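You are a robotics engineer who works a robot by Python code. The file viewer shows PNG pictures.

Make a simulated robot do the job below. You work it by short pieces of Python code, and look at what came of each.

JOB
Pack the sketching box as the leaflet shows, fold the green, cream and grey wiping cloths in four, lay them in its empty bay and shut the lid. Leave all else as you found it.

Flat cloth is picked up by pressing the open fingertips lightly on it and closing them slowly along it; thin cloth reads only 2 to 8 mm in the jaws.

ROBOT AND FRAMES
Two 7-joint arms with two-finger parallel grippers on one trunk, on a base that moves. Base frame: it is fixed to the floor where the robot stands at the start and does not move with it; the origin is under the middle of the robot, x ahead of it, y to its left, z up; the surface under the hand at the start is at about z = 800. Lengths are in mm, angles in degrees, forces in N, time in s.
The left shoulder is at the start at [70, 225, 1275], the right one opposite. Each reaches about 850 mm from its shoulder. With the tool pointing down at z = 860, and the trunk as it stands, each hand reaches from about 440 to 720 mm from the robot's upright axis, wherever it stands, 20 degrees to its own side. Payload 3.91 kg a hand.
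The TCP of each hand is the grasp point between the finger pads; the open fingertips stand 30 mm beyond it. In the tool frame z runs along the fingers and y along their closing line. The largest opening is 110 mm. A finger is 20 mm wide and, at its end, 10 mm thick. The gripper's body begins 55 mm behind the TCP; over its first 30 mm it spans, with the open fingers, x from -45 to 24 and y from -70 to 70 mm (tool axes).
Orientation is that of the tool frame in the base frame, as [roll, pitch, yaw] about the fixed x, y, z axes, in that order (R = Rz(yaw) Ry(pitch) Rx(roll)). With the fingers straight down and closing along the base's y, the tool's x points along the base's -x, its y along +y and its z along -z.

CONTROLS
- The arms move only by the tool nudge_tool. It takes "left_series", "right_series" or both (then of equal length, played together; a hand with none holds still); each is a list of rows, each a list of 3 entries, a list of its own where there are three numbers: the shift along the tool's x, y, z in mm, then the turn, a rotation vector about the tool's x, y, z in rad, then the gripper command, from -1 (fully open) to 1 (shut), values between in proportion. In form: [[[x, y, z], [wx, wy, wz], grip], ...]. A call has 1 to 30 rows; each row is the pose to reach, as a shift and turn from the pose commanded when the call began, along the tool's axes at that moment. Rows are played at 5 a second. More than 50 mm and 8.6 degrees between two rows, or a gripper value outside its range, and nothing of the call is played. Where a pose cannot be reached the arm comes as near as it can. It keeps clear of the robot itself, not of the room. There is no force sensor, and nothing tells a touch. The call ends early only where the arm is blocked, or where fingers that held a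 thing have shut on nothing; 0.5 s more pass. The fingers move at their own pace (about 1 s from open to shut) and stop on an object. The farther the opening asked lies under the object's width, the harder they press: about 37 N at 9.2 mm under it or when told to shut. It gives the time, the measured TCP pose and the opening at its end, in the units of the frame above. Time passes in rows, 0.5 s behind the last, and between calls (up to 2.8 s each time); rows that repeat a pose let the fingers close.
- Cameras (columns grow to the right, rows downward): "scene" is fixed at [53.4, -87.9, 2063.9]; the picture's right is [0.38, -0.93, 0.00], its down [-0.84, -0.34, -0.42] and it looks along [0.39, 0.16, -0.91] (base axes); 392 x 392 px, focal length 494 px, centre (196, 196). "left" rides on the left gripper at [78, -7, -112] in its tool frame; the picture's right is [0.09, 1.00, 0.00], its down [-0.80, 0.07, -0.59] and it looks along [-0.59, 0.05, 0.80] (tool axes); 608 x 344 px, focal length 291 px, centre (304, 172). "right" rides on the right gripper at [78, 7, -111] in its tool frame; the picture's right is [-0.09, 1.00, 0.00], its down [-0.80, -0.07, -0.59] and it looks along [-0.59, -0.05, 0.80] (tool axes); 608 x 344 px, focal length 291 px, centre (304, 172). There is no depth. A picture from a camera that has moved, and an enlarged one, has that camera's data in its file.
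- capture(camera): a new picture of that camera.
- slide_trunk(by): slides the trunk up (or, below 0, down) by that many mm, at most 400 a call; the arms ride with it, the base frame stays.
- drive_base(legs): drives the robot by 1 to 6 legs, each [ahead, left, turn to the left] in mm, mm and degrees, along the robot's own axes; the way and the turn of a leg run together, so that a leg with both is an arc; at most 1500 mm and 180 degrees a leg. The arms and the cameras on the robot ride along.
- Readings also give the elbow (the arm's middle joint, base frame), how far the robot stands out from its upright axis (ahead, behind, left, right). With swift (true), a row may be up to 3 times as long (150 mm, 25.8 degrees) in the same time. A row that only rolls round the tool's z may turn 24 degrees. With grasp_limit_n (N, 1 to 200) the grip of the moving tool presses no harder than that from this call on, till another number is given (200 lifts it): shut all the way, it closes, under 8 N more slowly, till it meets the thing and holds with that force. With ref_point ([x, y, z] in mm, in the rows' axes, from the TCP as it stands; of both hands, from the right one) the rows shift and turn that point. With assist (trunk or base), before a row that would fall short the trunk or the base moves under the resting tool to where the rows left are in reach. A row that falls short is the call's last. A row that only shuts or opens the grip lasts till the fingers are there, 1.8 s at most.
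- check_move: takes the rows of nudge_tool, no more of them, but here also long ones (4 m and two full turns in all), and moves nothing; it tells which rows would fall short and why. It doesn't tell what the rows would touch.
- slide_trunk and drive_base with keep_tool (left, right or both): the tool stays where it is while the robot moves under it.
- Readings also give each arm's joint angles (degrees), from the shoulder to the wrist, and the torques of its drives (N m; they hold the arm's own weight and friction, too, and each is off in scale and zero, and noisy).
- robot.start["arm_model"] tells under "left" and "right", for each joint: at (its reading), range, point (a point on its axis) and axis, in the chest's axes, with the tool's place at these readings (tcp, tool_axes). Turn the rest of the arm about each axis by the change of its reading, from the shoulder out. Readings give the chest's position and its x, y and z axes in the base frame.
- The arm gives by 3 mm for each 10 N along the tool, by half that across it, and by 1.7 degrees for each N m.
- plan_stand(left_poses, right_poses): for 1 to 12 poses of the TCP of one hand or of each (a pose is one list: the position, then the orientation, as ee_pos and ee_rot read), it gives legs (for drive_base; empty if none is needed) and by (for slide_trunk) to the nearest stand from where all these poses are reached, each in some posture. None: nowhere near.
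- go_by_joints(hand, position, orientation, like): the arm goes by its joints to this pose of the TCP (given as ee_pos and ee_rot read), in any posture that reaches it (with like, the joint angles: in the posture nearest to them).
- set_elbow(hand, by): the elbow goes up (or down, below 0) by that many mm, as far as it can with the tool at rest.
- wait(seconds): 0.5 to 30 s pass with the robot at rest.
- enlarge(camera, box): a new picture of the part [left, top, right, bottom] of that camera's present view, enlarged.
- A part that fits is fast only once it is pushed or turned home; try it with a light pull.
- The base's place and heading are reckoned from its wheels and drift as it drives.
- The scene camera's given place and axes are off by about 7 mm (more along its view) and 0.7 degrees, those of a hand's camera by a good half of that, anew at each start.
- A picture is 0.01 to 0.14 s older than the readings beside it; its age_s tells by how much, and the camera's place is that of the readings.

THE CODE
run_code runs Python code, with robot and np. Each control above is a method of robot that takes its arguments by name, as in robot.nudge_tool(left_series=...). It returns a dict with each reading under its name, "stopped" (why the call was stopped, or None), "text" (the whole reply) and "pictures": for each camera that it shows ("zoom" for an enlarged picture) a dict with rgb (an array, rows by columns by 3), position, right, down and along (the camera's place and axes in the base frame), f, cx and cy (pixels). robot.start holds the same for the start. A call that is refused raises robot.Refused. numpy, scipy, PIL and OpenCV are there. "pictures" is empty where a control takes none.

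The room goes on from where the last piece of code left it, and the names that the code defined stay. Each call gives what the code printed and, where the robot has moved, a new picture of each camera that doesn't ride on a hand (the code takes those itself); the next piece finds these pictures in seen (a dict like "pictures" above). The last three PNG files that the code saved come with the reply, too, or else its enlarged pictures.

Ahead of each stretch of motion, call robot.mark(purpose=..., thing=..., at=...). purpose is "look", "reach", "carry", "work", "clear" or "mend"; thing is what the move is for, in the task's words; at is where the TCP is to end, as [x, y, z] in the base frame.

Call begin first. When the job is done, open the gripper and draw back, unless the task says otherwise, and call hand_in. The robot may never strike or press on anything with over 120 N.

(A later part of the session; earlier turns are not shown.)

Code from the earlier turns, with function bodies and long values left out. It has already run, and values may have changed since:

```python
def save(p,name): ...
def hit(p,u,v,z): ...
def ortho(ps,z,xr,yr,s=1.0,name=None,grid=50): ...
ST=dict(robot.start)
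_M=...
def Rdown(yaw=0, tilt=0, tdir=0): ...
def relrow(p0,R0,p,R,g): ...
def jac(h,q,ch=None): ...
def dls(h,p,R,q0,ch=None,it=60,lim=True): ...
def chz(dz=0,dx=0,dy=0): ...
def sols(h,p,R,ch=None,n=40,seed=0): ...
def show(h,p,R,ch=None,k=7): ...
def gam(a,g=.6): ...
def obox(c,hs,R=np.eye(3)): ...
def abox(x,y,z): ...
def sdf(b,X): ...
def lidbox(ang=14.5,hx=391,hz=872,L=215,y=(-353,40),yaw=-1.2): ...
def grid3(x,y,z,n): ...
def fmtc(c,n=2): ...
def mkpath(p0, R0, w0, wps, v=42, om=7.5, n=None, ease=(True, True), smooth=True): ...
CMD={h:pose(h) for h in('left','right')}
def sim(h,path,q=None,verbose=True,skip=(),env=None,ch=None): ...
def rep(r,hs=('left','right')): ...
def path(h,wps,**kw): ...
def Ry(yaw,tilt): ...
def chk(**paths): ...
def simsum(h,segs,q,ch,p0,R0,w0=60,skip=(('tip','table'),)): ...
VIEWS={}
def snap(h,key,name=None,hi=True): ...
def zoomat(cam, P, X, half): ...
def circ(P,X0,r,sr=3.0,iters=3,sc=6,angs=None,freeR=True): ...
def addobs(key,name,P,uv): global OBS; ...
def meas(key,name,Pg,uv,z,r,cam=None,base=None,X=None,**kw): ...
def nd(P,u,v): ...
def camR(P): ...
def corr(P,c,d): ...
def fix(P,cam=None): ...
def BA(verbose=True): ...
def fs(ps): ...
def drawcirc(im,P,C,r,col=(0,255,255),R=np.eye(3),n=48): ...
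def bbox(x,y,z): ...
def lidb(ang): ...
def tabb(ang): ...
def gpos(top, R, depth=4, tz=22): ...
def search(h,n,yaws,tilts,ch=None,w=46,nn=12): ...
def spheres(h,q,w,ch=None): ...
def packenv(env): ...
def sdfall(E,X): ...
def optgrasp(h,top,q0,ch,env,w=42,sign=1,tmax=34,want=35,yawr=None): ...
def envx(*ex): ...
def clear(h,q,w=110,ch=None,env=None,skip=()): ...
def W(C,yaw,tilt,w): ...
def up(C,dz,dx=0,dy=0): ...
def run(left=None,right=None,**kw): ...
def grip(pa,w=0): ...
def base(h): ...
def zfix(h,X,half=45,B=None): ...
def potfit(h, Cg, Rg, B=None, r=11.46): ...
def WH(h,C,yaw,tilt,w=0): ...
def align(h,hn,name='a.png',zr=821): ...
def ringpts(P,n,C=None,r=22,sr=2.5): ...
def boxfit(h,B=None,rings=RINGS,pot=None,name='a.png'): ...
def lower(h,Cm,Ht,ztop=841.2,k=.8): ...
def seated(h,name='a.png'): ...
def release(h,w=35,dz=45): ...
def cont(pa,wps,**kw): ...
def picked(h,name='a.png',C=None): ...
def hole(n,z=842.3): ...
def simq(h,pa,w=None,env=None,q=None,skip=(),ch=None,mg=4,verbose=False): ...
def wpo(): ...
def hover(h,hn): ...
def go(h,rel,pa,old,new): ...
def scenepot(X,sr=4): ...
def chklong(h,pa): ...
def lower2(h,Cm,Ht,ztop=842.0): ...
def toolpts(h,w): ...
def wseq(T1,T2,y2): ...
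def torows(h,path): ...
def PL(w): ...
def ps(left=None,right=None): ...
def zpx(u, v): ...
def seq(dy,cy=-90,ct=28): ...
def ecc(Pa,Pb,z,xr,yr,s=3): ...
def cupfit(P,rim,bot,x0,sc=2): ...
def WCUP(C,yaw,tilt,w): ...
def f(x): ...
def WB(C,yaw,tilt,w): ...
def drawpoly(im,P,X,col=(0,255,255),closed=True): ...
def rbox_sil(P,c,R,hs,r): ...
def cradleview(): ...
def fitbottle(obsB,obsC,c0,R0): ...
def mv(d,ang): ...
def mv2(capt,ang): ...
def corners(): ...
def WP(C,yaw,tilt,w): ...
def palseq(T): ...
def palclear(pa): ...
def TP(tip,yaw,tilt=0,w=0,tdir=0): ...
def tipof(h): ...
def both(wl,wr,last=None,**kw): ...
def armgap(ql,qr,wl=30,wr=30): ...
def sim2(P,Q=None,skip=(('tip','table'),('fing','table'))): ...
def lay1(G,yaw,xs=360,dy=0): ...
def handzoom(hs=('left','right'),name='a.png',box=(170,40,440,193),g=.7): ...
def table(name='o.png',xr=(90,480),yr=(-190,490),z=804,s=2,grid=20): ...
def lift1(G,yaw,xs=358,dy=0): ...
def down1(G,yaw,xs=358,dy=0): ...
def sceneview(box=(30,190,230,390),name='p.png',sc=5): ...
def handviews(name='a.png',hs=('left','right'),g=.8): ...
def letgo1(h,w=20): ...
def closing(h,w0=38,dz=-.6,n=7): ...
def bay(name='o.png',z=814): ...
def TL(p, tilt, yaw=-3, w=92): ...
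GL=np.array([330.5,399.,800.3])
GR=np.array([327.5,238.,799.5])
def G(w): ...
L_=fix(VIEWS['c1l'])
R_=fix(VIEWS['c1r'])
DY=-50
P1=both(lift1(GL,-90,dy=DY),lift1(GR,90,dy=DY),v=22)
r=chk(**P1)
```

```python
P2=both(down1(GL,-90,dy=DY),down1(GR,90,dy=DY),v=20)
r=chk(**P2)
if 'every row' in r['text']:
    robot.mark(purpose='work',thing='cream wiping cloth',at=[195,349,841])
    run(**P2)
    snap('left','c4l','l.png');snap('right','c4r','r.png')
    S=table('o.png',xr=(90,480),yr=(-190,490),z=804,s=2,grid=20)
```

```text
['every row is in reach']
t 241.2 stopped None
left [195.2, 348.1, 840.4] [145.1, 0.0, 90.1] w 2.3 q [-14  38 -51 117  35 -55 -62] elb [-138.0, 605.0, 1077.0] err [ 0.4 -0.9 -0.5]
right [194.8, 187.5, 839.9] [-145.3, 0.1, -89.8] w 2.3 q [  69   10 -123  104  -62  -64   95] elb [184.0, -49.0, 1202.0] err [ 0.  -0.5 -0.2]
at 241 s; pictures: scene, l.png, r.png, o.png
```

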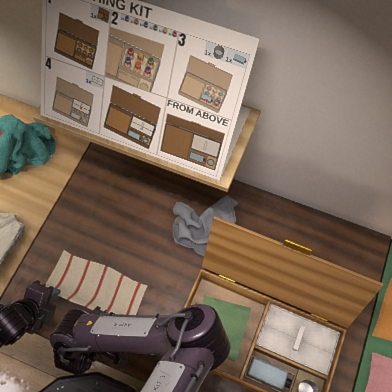

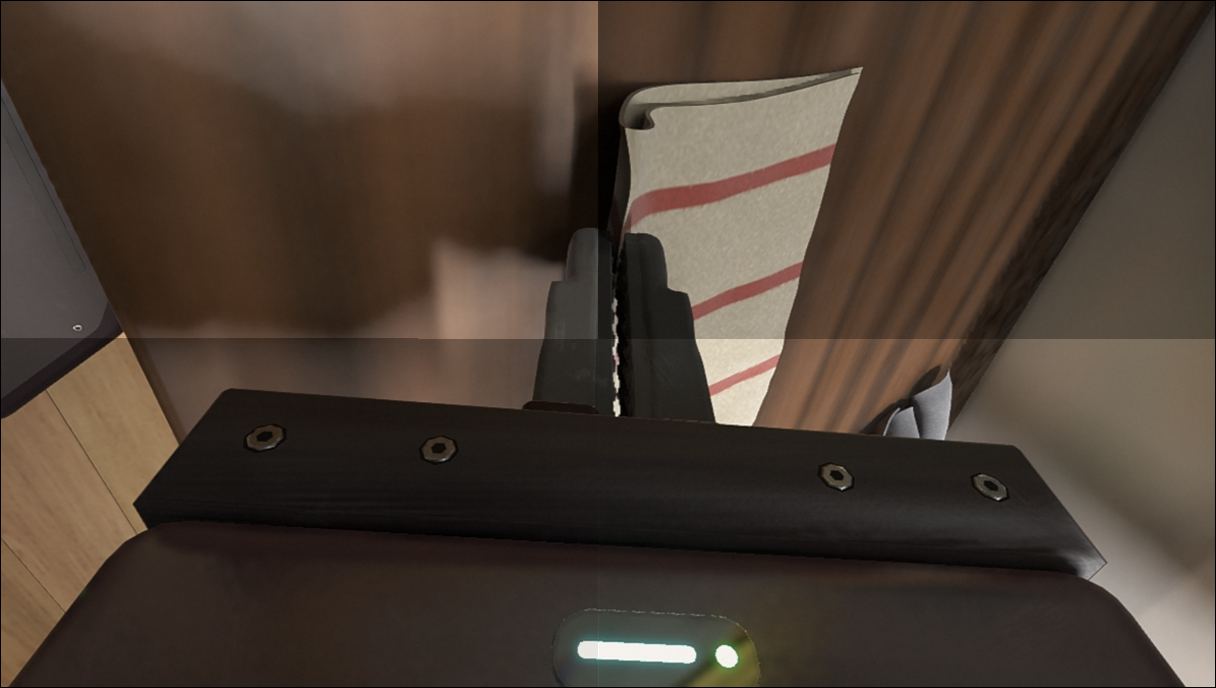

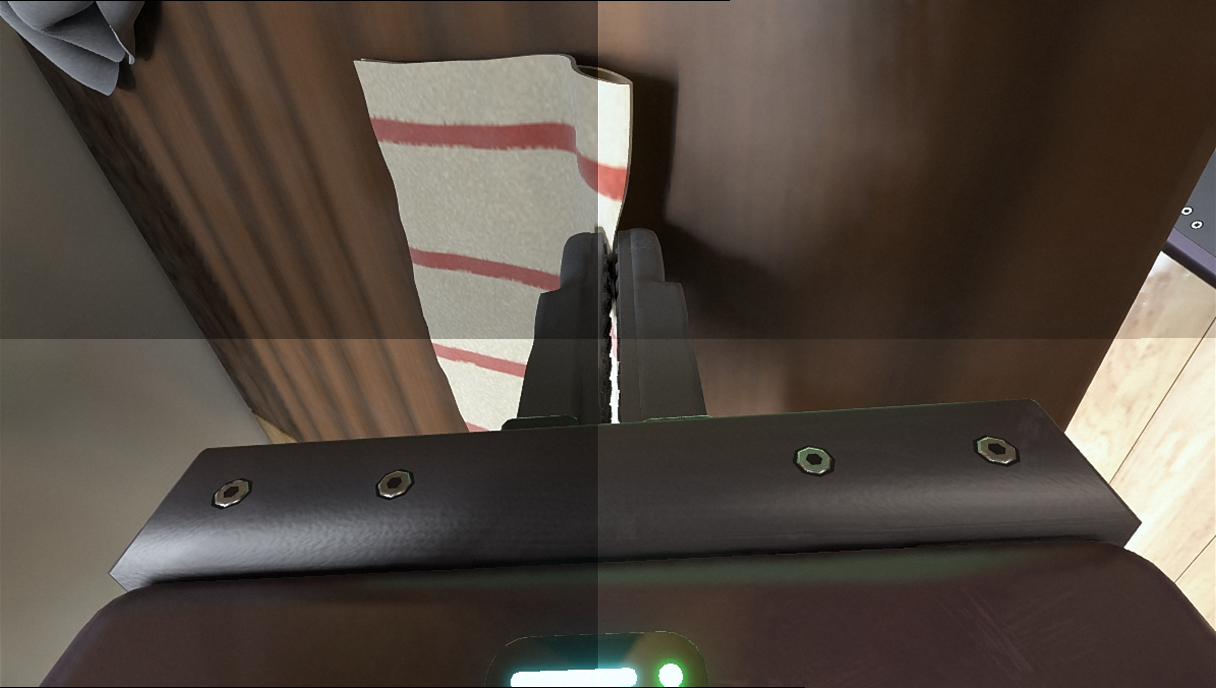

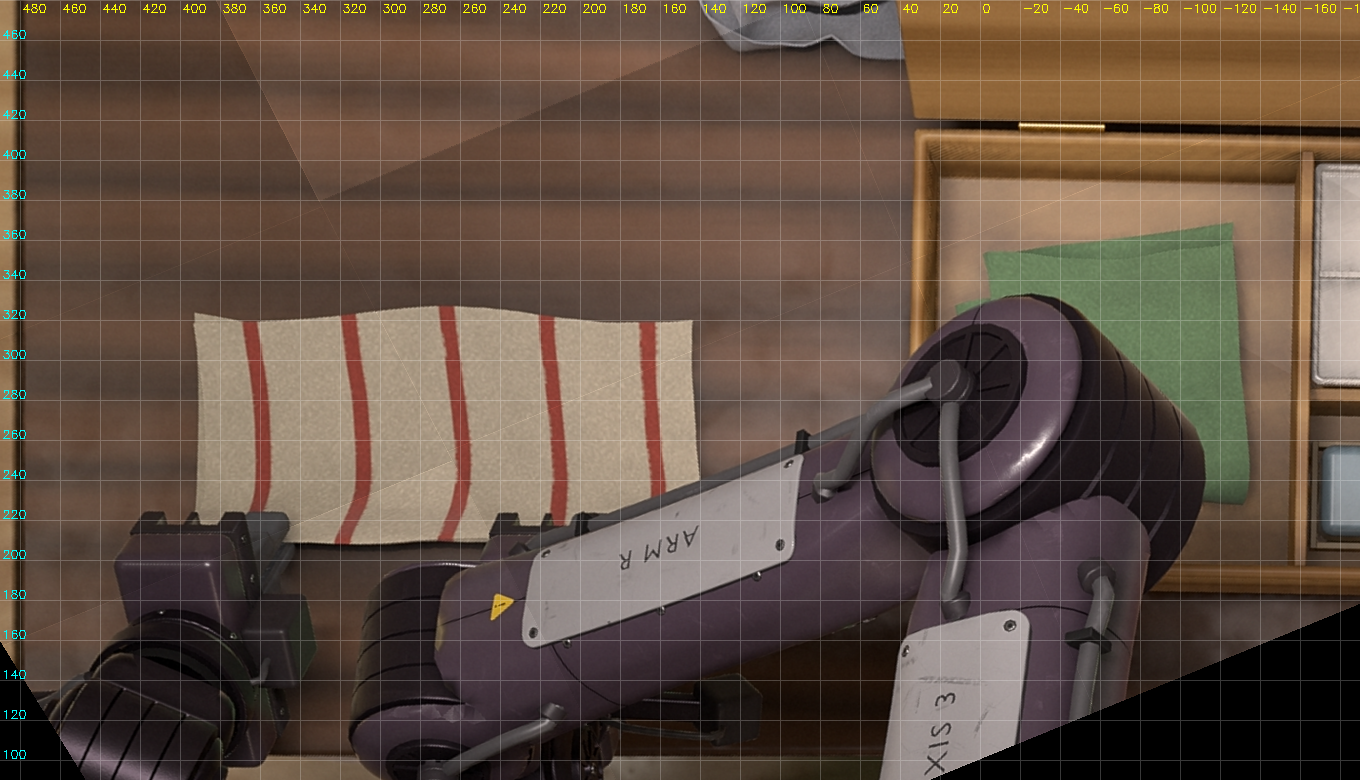

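```python
ll=letgo1('left');lr=letgo1('right')
pl=cont(ll,[TP([178,400,880],-90,28,36),TP([190,440,895],-90,25,36)],v=30,ease=(False,True))
pr=cont(lr,[TP([195,205,875],112,24,40),TP([235,245,890],155,8,62),TP([258,266,880],180,0,62)],v=30,ease=(False,True))
n=max(len(pl),len(pr));print(len(pl),len(pr))
PB={'left':pl+[pl[-1]]*(n-len(pl)),'right':pr+[pr[-1]]*(n-len(pr))}
Q=sim2(PB);simq('right',pr,verbose=True);print(_M['right']['lim'])
r=chk(**PB)
```

```text
10 19
left 19 rows q [-36  11   6 135 -33 -71 -52] elb [-249.  493. 1068.] err0.1 lim9@7 j4 | body-table:45@0 tip-shirts:69@9 fing-shirts:81@9 cam-shirts:92@0 roll-table:94@0 body-shirts:104@9 cam-table:109@0
right 19 rows q [  10  -19  -19   84  -54 -107 -104] elb [ -23.   91. 1046.] err0.1 lim4@4 j5 | body-table:44@0 roll-table:93@0 cam-fw:101@0 cam-lw:101@0 cam-table:108@0 body-fw:139@0 body-lw:139@0
  gap 23 ('w6', 'w6', 3)
0 [192 188 840] q [  69   10 -123  104  -61  -64   95] e0 elb [ 184  -46 1202] tip-table:4 fing-table:22 body-table:44
1 [187 188 840] q [  68   10 -123  104  -63  -65   96] e0 elb [ 182  -46 1199] tip-table:4 fing-table:23 body-table:45
2 [181 188 841] q [  67   10 -122  105  -65  -66   97] e0 elb [ 180  -47 1194] tip-table:5 fing-table:24 body-table:47
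3 [171 188 847] q [  65   10 -120  106  -70  -68  100] e0 elb [ 175  -49 1185] tip-table:11 fing-table:30 body-table:55
4 [157 188 868] q [ 47  20 -99 110 -80 -81  89] e0 elb [ 118  -96 1120] tip-table:32 fing-table:51 body-table:79
5 [165 193 881] q [ 38  23 -85 111 -80 -82  69] e0 elb [  87 -111 1098] tip-table:43 fing-table:63 body-table:93
6 [172 198 892] q [ 23  22 -66 112 -80 -86  45] e0 elb [  31 -107 1062] tip-table:53 fing-table:74 body-table:106
7 [180 203 901] q [ 11  16 -50 111 -80 -91  22] e0 elb [ -21  -78 1035] tip-table:61 fing-table:83 body-table:117
8 [188 209 905] q [  6   9 -41 110 -80 -94   6] e0 elb [ -46  -49 1025] tip-table:65 fing-table:88 body-table:125
9 [196 215 910] q [  2   3 -35 108 -80 -96  -9] e0 elb [ -61  -19 1021] tip-table:70 fing-table:94 body-table:133
10 [203 222 913] q [  0  -3 -29 106 -80 -99 -23] e0 elb [ -71   12 1021] tip-table:75 fing-table:99 body-table:141
11 [211 228 916] q [   0   -9  -25  103  -80 -103  -35] e0 elb [ -74   42 1025] tip-table:79 fing-table:104 body-table:149
12 [219 235 918] q [   0  -14  -21  100  -80 -107  -46] e0 elb [ -71   68 1031] tip-table:82 fing-table:108 body-table:155
13 [226 241 920] q [   2  -19  -18   96  -80 -110  -56] e0 elb [ -64   89 1038] tip-table:85 fing-table:111 body-table:161
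14 [234 248 920] q [   3  -19  -18   94  -72 -110  -68] e0 elb [ -55   89 1039] tip-table:87 fing-table:113 body-table:166
15 [242 254 918] q [   5  -19  -18   91  -67 -109  -80] e0 elb [ -46   91 1041] tip-table:86 fing-table:113 body-table:167
16 [249 259 915] q [   7  -19  -19   88  -60 -108  -91] e0 elb [ -36   91 1043] tip-table:84 fing-table:111 body-table:167
17 [255 264 912] q [   9  -19  -19   86  -56 -108 -100] e0 elb [ -28   91 1045] tip-table:82 fing-table:108 cam-shelf:163
18 [258 266 910] q [  10  -19  -19   84  -54 -107 -104] e0 elb [ -23   91 1046] tip-table:80 fing-table:107 cam-shelf:162
right 19 rows q [  10  -19  -19   84  -54 -107 -104] elb [ -23.   91. 1046.] err0.1 lim4@4 j5 | tip-table:4@0 fing-table:22@0 body-table:44@0 roll-table:93@0 cam-fw:101@0 cam-lw:101@0 cam-table:108@0
[[ -66.  170.]
 [ -23.  147.]
 [-147.  147.]
 [   2.  144.]
 [ -84.   84.]
 [-115.  115.]
 [-172.  172.]]
['every row is in reach']
at 241 s; pictures: scene
```

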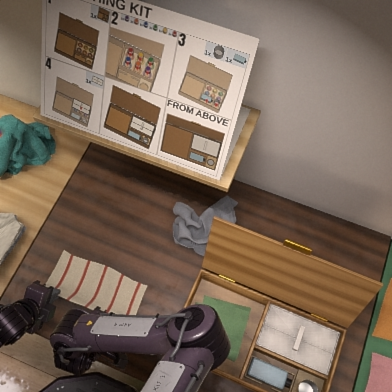

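```python
t0=CMD['right'][0]+30*CMD['right'][1][:,2];print(t0)
for name,wps in {
 'a':[TP(t0+[-24,0,12],90,31,20,-8),TP(t0+[-24,4,36],96,24,24,-20),TP([215,215,875],125,12,45,-35),TP([245,252,884],165,4,62,-35),TP([258,266,880],180,0,62)],
 'b':[TP(t0+[-24,0,12],90,31,20,0),TP(t0+[-22,8,34],96,22,24,0),TP([220,225,868],130,8,45,0),TP([248,256,880],168,2,62,0),TP([258,266,880],180,0,62)],
 }.items():
    pr=cont(lr[:3],wps,v=30,om=7.5,ease=(False,True));print(name)
    simq('right',pr,verbose=True)
```

```text
[212.  188.  815.5]
a
0 [192 188 840] q [  69   10 -123  104  -61  -64   95] e0 elb [ 184  -46 1202] tip-table:4 fing-table:22 body-table:44
1 [187 188 840] q [  68   10 -123  104  -63  -65   96] e0 elb [ 182  -46 1199] tip-table:4 fing-table:23 body-table:45
2 [181 188 841] q [  67   10 -122  105  -65  -66   97] e0 elb [ 180  -47 1194] tip-table:5 fing-table:24 body-table:47
3 [173 191 855] q [  69    4 -120  104  -79  -55  109] e0 elb [ 187  -15 1205] tip-table:19 fing-table:39 body-table:66
4 [175 194 873] q [  76    1 -120  105  -80  -43  107] e0 elb [ 198    0 1237] tip-table:35 fing-table:57 body-table:87
5 [179 198 883] q [  78    2 -118  104  -80  -37  100] e0 elb [ 201   -2 1247] tip-table:46 fing-table:69 body-table:102
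6 [185 203 890] q [  79    3 -116  104  -78  -33   90] e0 elb [ 203   -8 1257] tip-table:53 fing-table:77 body-table:114
7 [193 208 896] q [  81    4 -115  103  -77  -29   80] e0 elb [ 205  -12 1265] tip-table:60 fing-table:84 body-table:125
8 [202 213 901] q [  82    4 -114  101  -75  -24   71] e0 elb [ 206  -13 1271] tip-table:65 fing-table:91 body-table:135
9 [209 218 904] q [  83    3 -114   98  -75  -19   62] e0 elb [ 207  -10 1276] tip-table:70 fing-table:96 body-table:143
10 [215 223 907] q [  84    3 -114   97  -73  -17   53] e0 elb [ 207   -9 1281] tip-table:74 fing-table:100 body-table:149
11 [221 229 909] q [  85    3 -114   95  -72  -15   45] e0 elb [ 208   -8 1286] tip-table:77 fing-table:103 body-table:154
12 [227 235 911] q [  86    3 -114   94  -70  -13   37] e0 elb [ 208   -6 1290] tip-table:79 fing-table:106 body-table:158
13 [232 242 913] q [  87    2 -114   92  -69  -10   29] e0 elb [ 209   -3 1294] tip-table:82 fing-table:108 body-table:162
14 [238 248 914] q [  87    1 -115   90  -68   -7   21] e0 elb [ 209    2 1298] tip-table:82 fing-table:109 body-table:163
15 [244 254 914] q [  88    0 -115   88  -67   -4   13] e0 elb [ 209    7 1301] tip-table:82 fing-table:109 body-table:164
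16 [250 259 913] q [  88   -1 -116   85  -65   -1    5] e0 elb [ 209   10 1303] tip-table:82 fing-table:109 body-table:165
17 [255 264 911] q [  89   -1 -117   83  -64    1   -2] e0 elb [ 208   14 1304] tip-table:81 fing-table:108 cam-shelf:163
18 [258 266 910] q [  89   -2 -117   82  -63    2   -5] e0 elb [ 208   16 1304] tip-table:80 fing-table:107 cam-shelf:162
right 19 rows q [  89   -2 -117   82  -63    2   -5] elb [ 208.   16. 1304.] err0.0 lim4@5 j5 | tip-table:4@0 fing-table:22@0 body-table:44@0 roll-table:93@0 cam-fw:101@0 cam-lw:101@0 cam-table:108@0
b
0 [192 188 840] q [  69   10 -123  104  -61  -64   95] e0 elb [ 184  -46 1202] tip-table:4 fing-table:22 body-table:44
1 [187 188 840] q [  68   10 -123  104  -63  -65   96] e0 elb [ 182  -46 1199] tip-table:4 fing-table:23 body-table:45
2 [181 188 841] q [  67   10 -122  105  -65  -66   97] e0 elb [ 180  -47 1194] tip-table:5 fing-table:24 body-table:47
3 [173 189 862] q [  68   12 -116  109  -71  -58   97] e0 elb [ 182  -59 1202] tip-table:25 fing-table:46 body-table:78
4 [178 196 877] q [  71   13 -113  109  -73  -48   91] e0 elb [ 188  -62 1217] tip-table:41 fing-table:63 body-table:100
5 [184 201 883] q [  73   13 -112  109  -71  -43   83] e0 elb [ 191  -63 1228] tip-table:47 fing-table:70 body-table:110
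6 [192 207 888] q [  75   13 -111  107  -70  -38   74] e0 elb [ 194  -62 1237] tip-table:51 fing-table:76 body-table:118
7 [200 213 892] q [  77   13 -111  105  -69  -32   65] e0 elb [ 197  -59 1245] tip-table:55 fing-table:80 body-table:125
8 [208 218 894] q [  78   12 -110  102  -69  -27   57] e0 elb [ 199  -53 1252] tip-table:59 fing-table:85 body-table:132
9 [215 224 897] q [  79   10 -110   99  -70  -22   49] e0 elb [ 202  -45 1258] tip-table:63 fing-table:89 body-table:140
10 [221 230 900] q [  80    9 -110   97  -69  -19   41] e0 elb [ 203  -39 1263] tip-table:67 fing-table:93 body-table:145
11 [227 236 903] q [  81    8 -110   95  -68  -16   34] e0 elb [ 205  -34 1269] tip-table:70 fing-table:97 body-table:150
12 [233 242 906] q [  83    7 -110   93  -68  -13   26] e0 elb [ 206  -27 1274] tip-table:74 fing-table:100 body-table:155
13 [238 247 909] q [  84    5 -111   91  -68  -10   18] e0 elb [ 207  -19 1280] tip-table:77 fing-table:104 body-table:159
14 [244 253 910] q [  85    3 -112   88  -67   -7   10] e0 elb [ 208  -10 1284] tip-table:79 fing-table:106 body-table:162
15 [250 259 910] q [  85    2 -113   85  -67   -4    2] e0 elb [ 208   -1 1288] tip-table:80 fing-table:107 body-table:164
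16 [255 264 910] q [  86    0 -113   83  -66   -2   -4] e0 elb [ 208    6 1290] tip-table:80 fing-table:107 cam-shelf:164
17 [258 266 910] q [  86   -1 -114   81  -66    0   -7] e0 elb [ 208   10 1292] tip-table:80 fing-table:107 cam-shelf:162
right 18 rows q [  86   -1 -114   81  -66    0   -7] elb [ 208.   10. 1292.] err0.0 lim11@4 j5 | tip-table:4@0 fing-table:22@0 body-table:44@0 roll-table:93@0 cam-fw:101@0 cam-lw:101@0 cam-table:108@0
at 241 s; pictures: none, as the robot has not moved
```

```python
pr=cont(lr[:3]+[TP(t0+[-24,0,8],90,33,20)],[TP(t0+[-27,6,34],96,24,24,0),TP([220,225,870],130,8,45,0),TP([248,256,880],168,2,62,0),TP([258,266,880],180,0,62)],v=30,om=9,ease=(False,True))
pr=cont(lr[:3]+[TP(t0+[-24,0,8],90,33,20)],[TP(t0+[-27,6,34],96,24,24,0),TP([220,225,870],130,8,45,0),TP([248,256,880],168,2,62,0),TP([258,266,880],180,0,62)],v=30,om=8,ease=(False,True))
pl=cont(ll,[TP([180,400,880],-90,28,36),TP([200,435,895],-90,25,36)],v=30,ease=(False,True))
n=max(len(pl),len(pr));PB={'left':pl+[pl[-1]]*(n-len(pl)),'right':pr+[pr[-1]]*(n-len(pr))}
Q=sim2(PB);r=chk(**PB)
if 'every row' in r['text']:
    robot.mark(purpose='clear',thing='cream wiping cloth',at=[172,190,860])
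    run(left=PB['left'][:5],right=PB['right'][:5]) if False else None
    run(**PB)
    snap('left','c5l','l.png');snap('right','c5r','r.png')
    S=table('o.png',xr=(90,480),yr=(-190,490),z=804,s=2,grid=20)
```

```text
left 18 rows q [-33  11   4 133 -32 -72 -53] elb [-238.  493. 1062.] err0.1 lim9@7 j4 | body-table:45@0 tip-shirts:73@9 fing-shirts:85@9 cam-shirts:92@0 roll-table:94@0 body-shirts:106@9 cam-table:109@0
right 18 rows q [  86    0 -113   81  -66   -1   -7] elb [ 208.    9. 1289.] err0.0 lim10@4 j5 | body-table:44@0 roll-table:93@0 cam-fw:101@0 cam-lw:101@0 cam-table:108@0 body-fw:139@0 body-lw:139@0
  gap 24 ('w6', 'w6', 2)
['every row is in reach']
t 245.3 stopped None
left [187.4, 434.1, 922.1] [154.8, 0.2, 90.2] w 35.6 q [-34  11   5 134 -31 -71 -54] elb [-243.0, 490.0, 1066.0] err [ 0.1 -0.9 -0.1]
right [257.3, 265.8, 909.9] [179.7, 0.0, 0.0] w 60.1 q [  85   -1 -113   82  -67   -2   -7] elb [207.0, 7.0, 1288.0] err [-0.7 -0.2 -0.1]
at 245 s; pictures: scene, l.png, r.png, o.png
```

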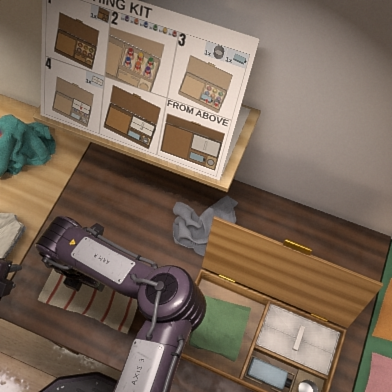

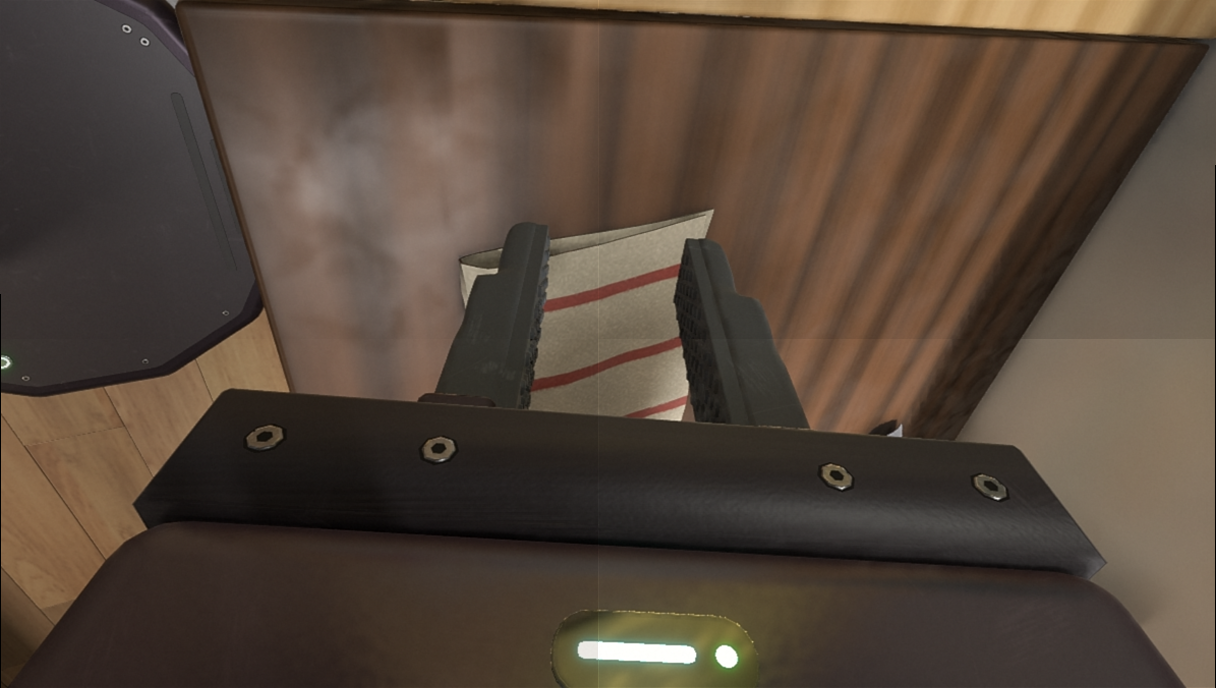

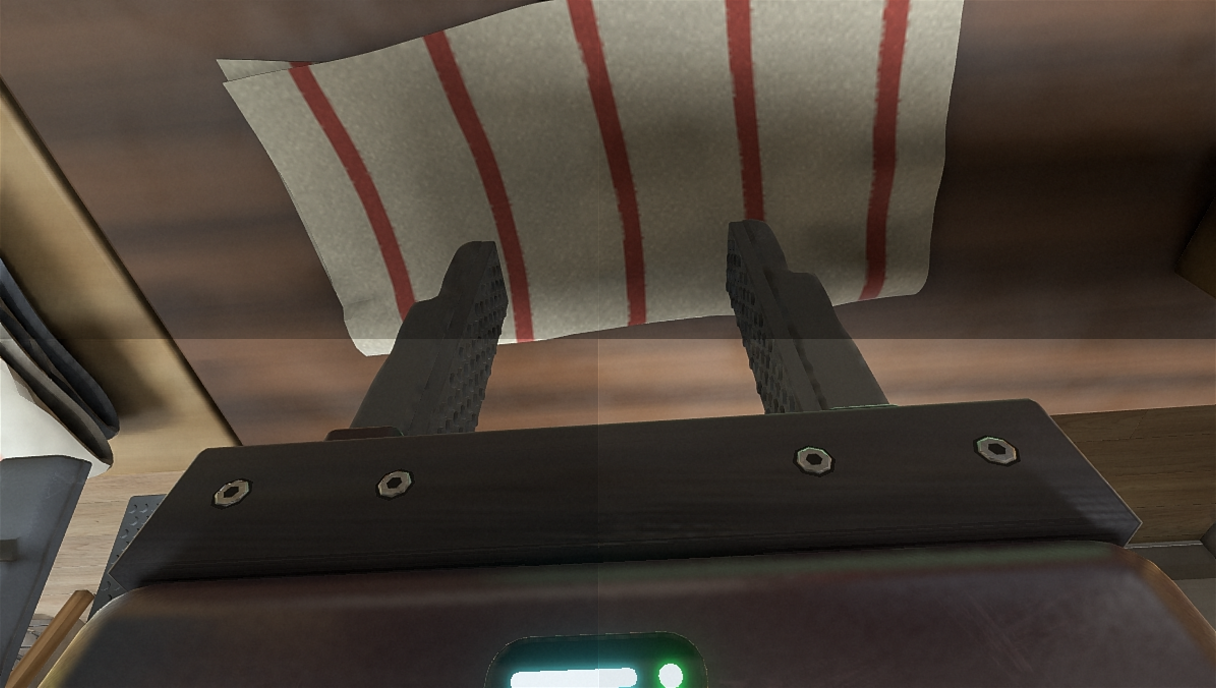

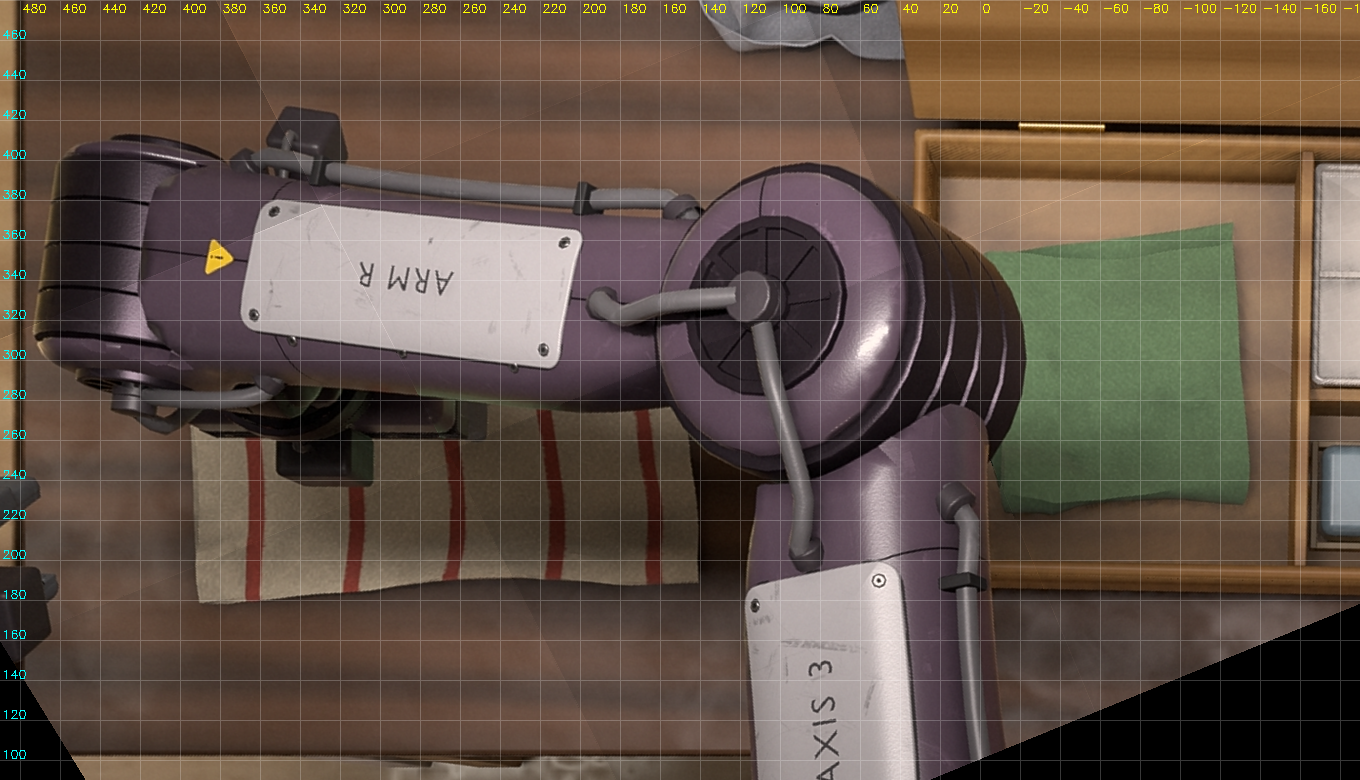

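```python
R_=fix(VIEWS['c5r'])
for n,(u,v) in dict(FLtop=(223,83),FLbot=(217,60),NL=(365,355),NR=(920,292),Nmid=(637,324),Fmid=(560,0),Rmid=(946,130),Lmid=(290,195),stripe1=(600,120),stripe2=(625,200),stripe3=(635,280)).items(): print(n,hit(R_,u,v,804).round(1))
ortho(R_,804,(150,360),(110,420),3,'o.png',grid=20);
```

```text
FLtop [299.2 397.4 804. ]
FLbot [306.4 395.9 804. ]
NL [179.1 388.2 804. ]
NR [191.7 137.7 804. ]
Nmid [185.6 260.4 804. ]
Fmid [313.7 277.6 804. ]
Rmid [261. 144. 804.]
Lmid [257.9 390.9 804. ]
stripe1 [275.4 268.4 804. ]
stripe2 [244.5 261.6 804. ]
stripe3 [208.4 259.9 804. ]
at 245 s; pictures: o.png
```

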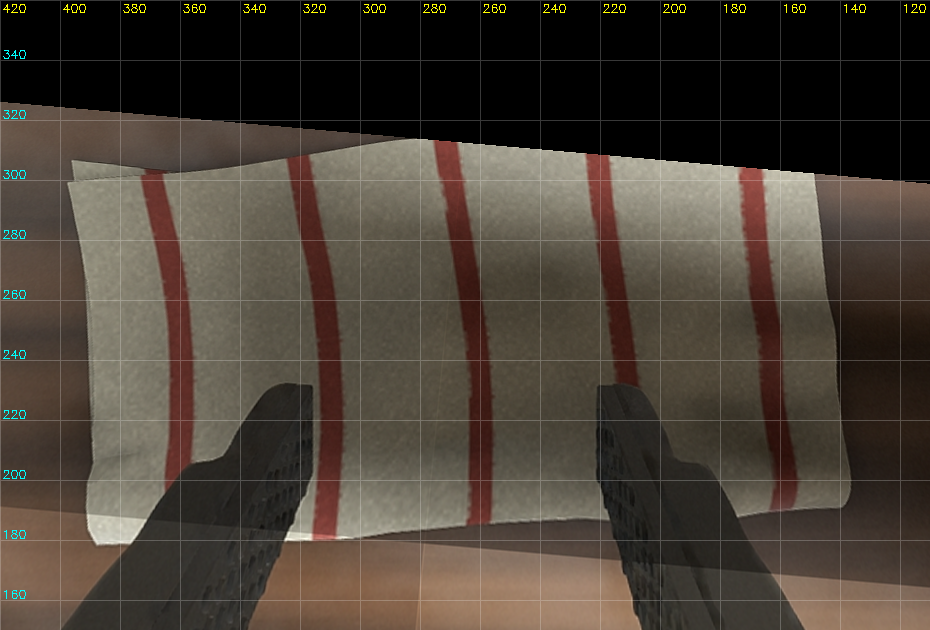

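```python
C2=np.array([249.,266.0]);Y2=183
pa=path('right',[TP([*C2,830],Y2,0,62),TP([*C2,806],Y2,0,62)],v=28,ease=(True,False))+[TP([*C2,800.5],Y2,0,62),TP([*C2,796.8],Y2,0,62)]
r=chk(right=pa)
if 'every row' in r['text']:
    robot.mark(purpose='reach',thing='cream wiping cloth',at=[249,266,830])
    run(right=pa)
    print(tipof('right'))
    snap('right','c6r','r.png')
```

```text
['every row is in reach']
t 246.8 stopped None
right [248.7, 266.5, 831.8] [-180.0, -0.1, 3.0] w 60.4 q [  77   -4 -119   72  -60   -5  -14] elb [197.0, 25.0, 1242.0] err [-0.3  0.5  5. ]
[248.75228809 266.5027403  801.80004569]
at 247 s; pictures: scene, r.png
```

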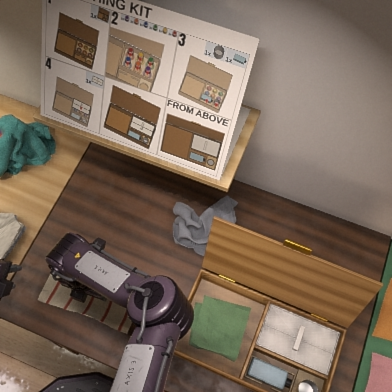

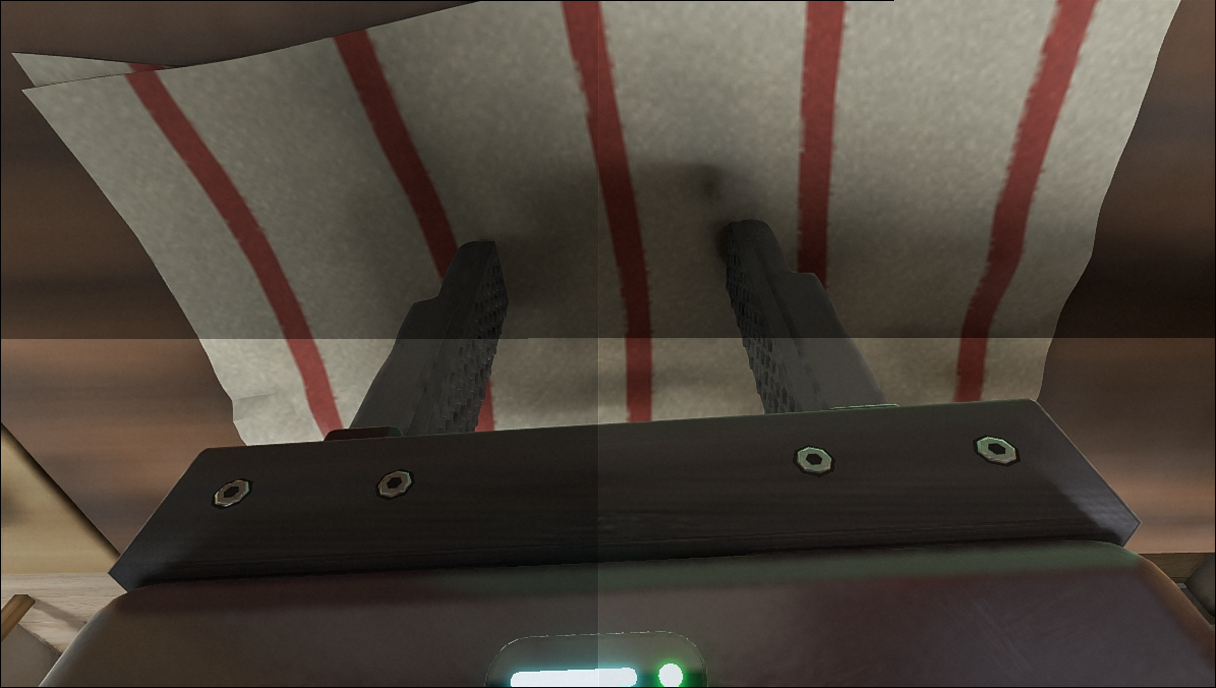

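```python
robot.mark(purpose='work',thing='cream wiping cloth',at=[249,266,830])
run(right=closing('right',62,0,12),grasp_limit_n=35)
snap('right','c7r','r.png');snap('left','c7l','l.png');table(xr=(120,410),yr=(100,430),s=3);
```

```text
t 250.2 stopped None
right [249.3, 266.6, 831.7] [180.0, -0.2, 3.2] w 8.2 q [  77   -4 -119   72  -60   -5  -14] elb [197.0, 25.0, 1242.0] err [0.3 0.6 4.9]
at 250 s; pictures: scene, r.png, l.png, o.png
```

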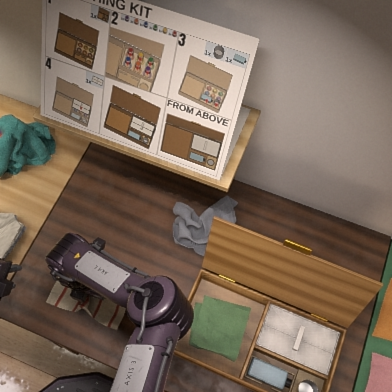

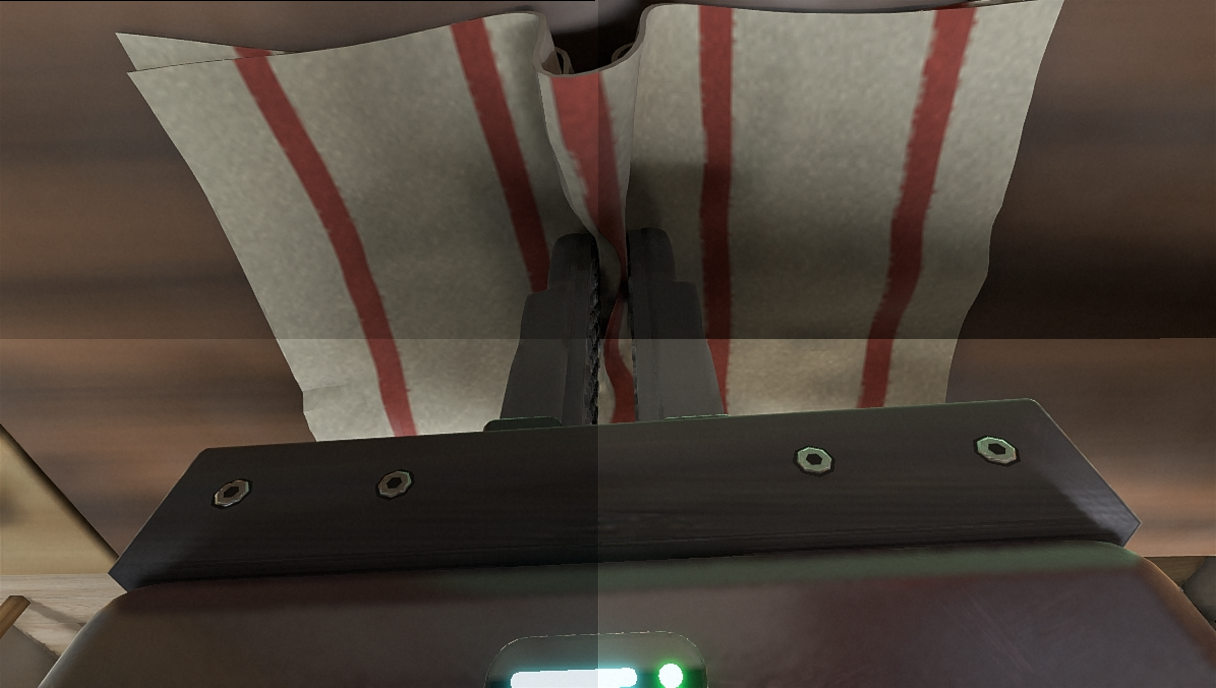

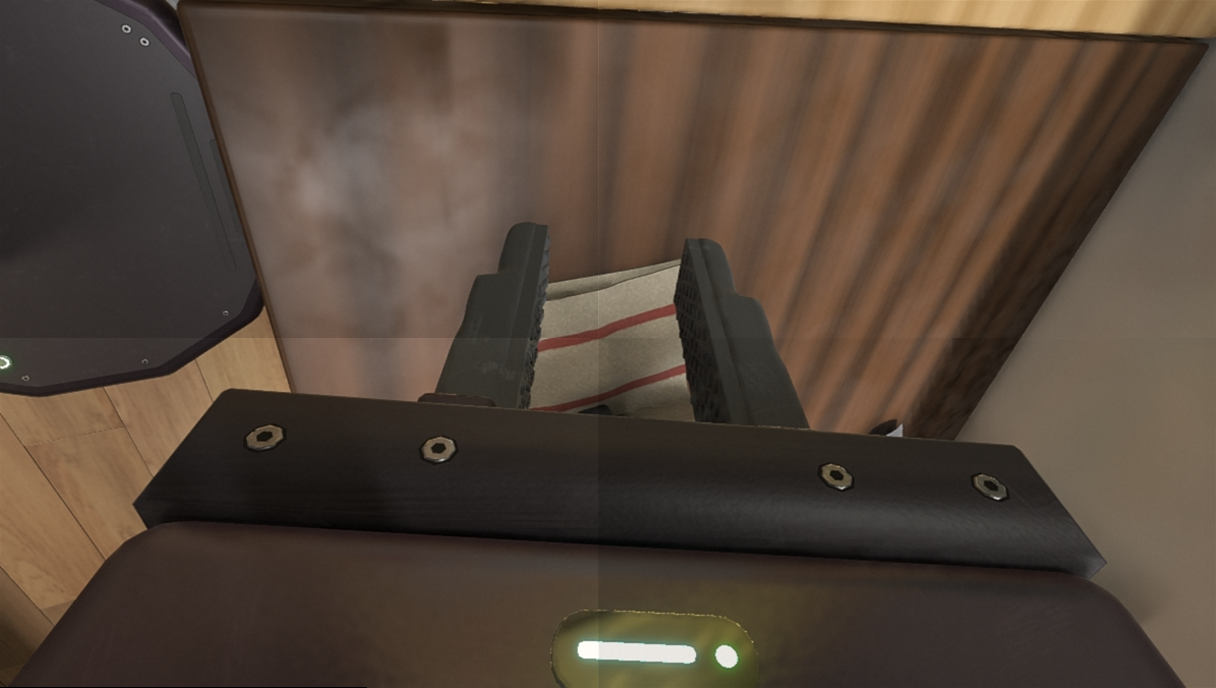

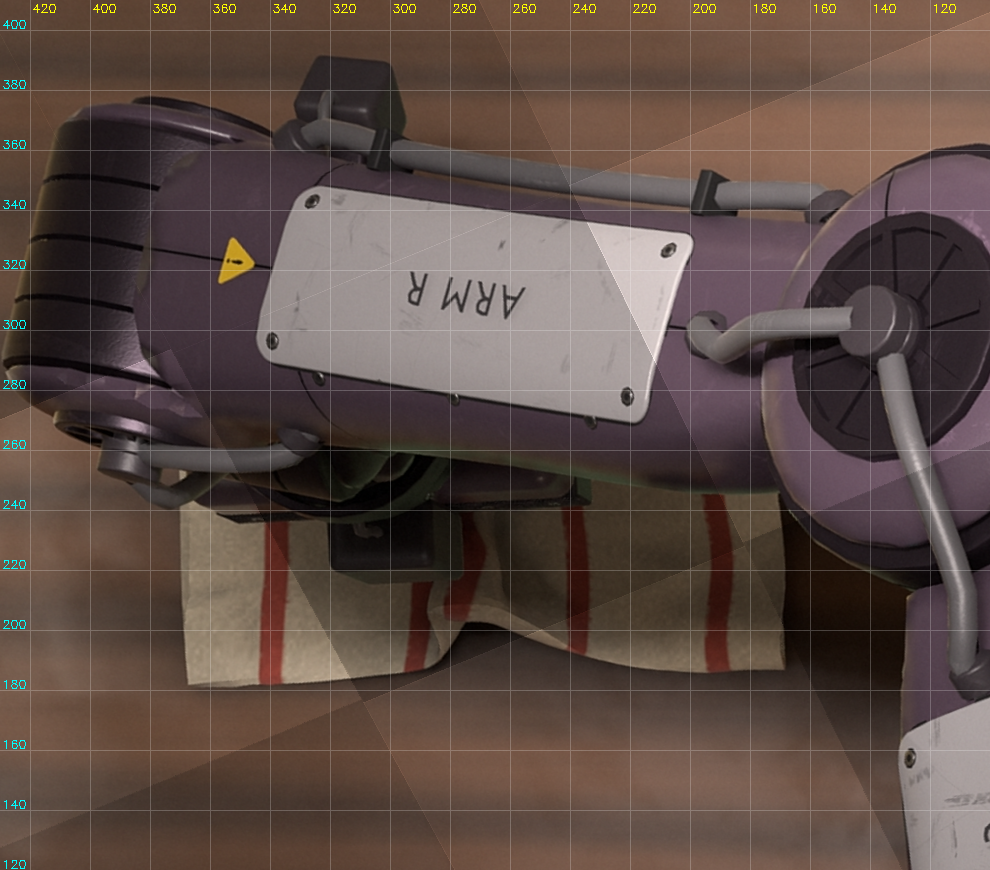

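```python
BY=-69
wp=[TP([*C2,830],Y2),TP([251,262,900],179,2),TP([262,215,968],165,5),TP([290,85,992],128,12),TP([325,-42,987],96,16),TP([358,BY,954],90,18),TP([364,BY,938],90,18)]
pa=path('right',wp,v=30,om=7.5);q=simq('right',pa,7)
dn=mkpath(*pa[-1],[TP([362,BY,915],90,18),TP([342,BY,895],90,19),TP([305,BY,866],90,22),TP([272,BY,841],90,24),TP([252,BY,829],90,25)],v=18);simq('right',dn,22,q=q)
r=chklong('right',pa+dn);assert 'every row' in r['text']
robot.mark(purpose='carry',thing='cream wiping cloth',at=dn[-1][0].round().tolist())
run(right=pa)
snap('right','tmp','r.png');sceneview((150,230,300,380),sc=6);
```

```text
right 20 rows q [  87   59 -106  102  -58  -17   40] elb [  78. -260. 1308.] err0.0 lim8@9 j5 | tip-table:13@0 tip-lid:40@19 fing-table:40@0 body-lid:40@19 fing-lid:50@19 body-tab:70@19 tip-bw:73@19
right 11 rows q [  71   70 -119  115  -23  -37   25] elb [  20. -287. 1273.] err0.0 lim27@0 j5 | fing-fw:11@10 body-fw:20@10 tip-table:20@10 tip-lid:29@1 tip-fw:30@10 body-lid:36@1 fing-lid:40@1
['every row is in reach']
t 255.4 stopped None
right [354.4, -69.0, 967.1] [-161.8, 0.0, -90.0] w 3.3 q [  94   58 -114  104  -56  -16   43] elb [84.0, -261.0, 1324.0] err [-0.3  0.   0.6]
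at 256 s; pictures: scene, r.png, p.png
```

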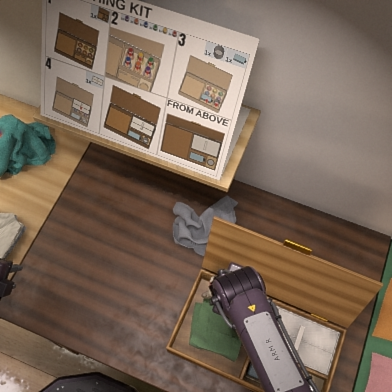

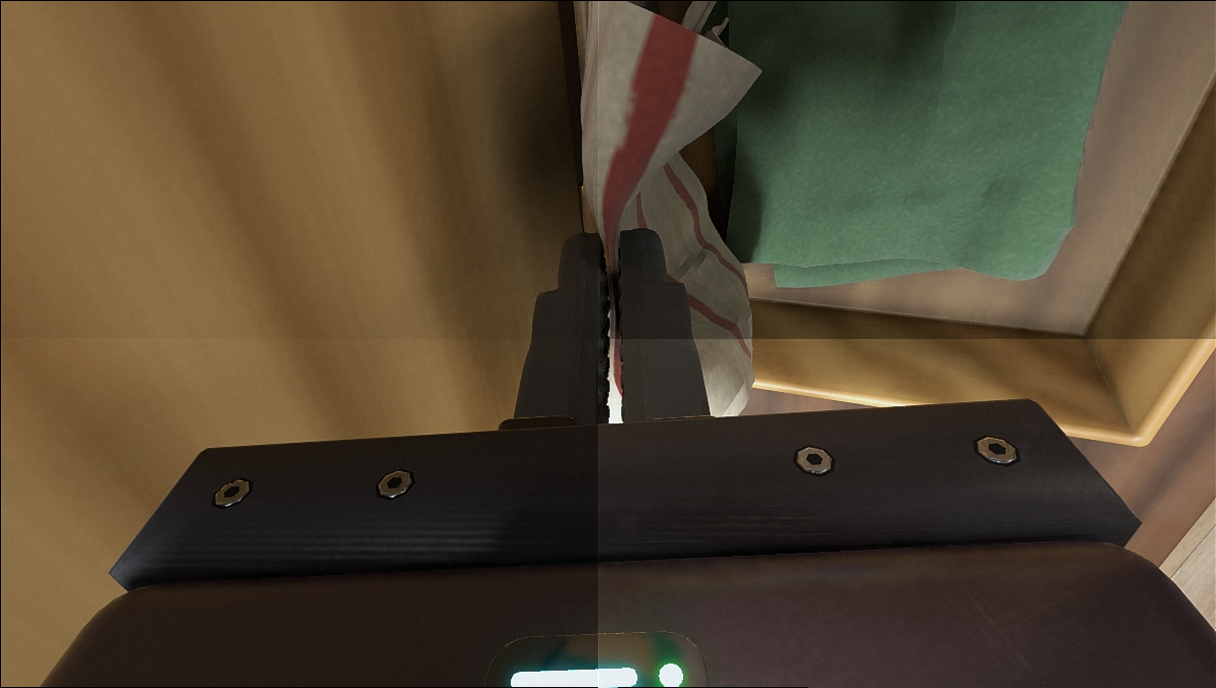

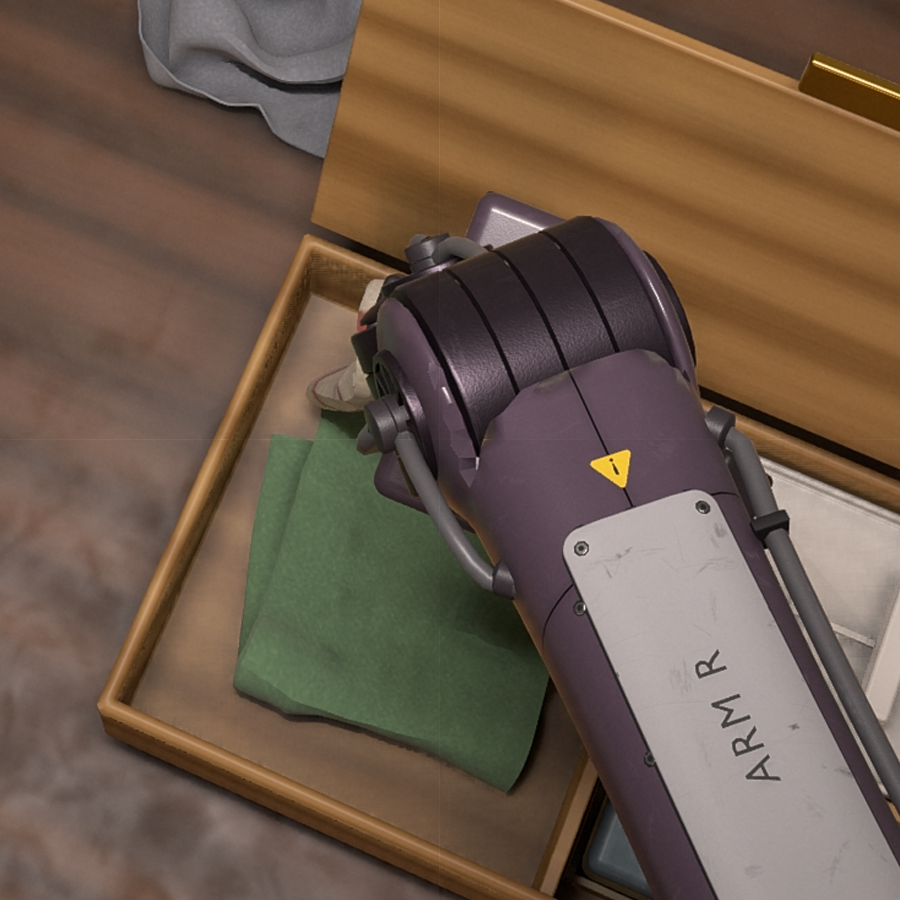

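```python
snap('left','c8l','l.png')
r=robot.enlarge(camera='right',box=[250,0,430,215]);save(r['pictures']['zoom'],'z.png')
sceneview((185,262,235,312),sc=14);
```

```text
at 256 s; pictures: l.png, z.png, p.png
```

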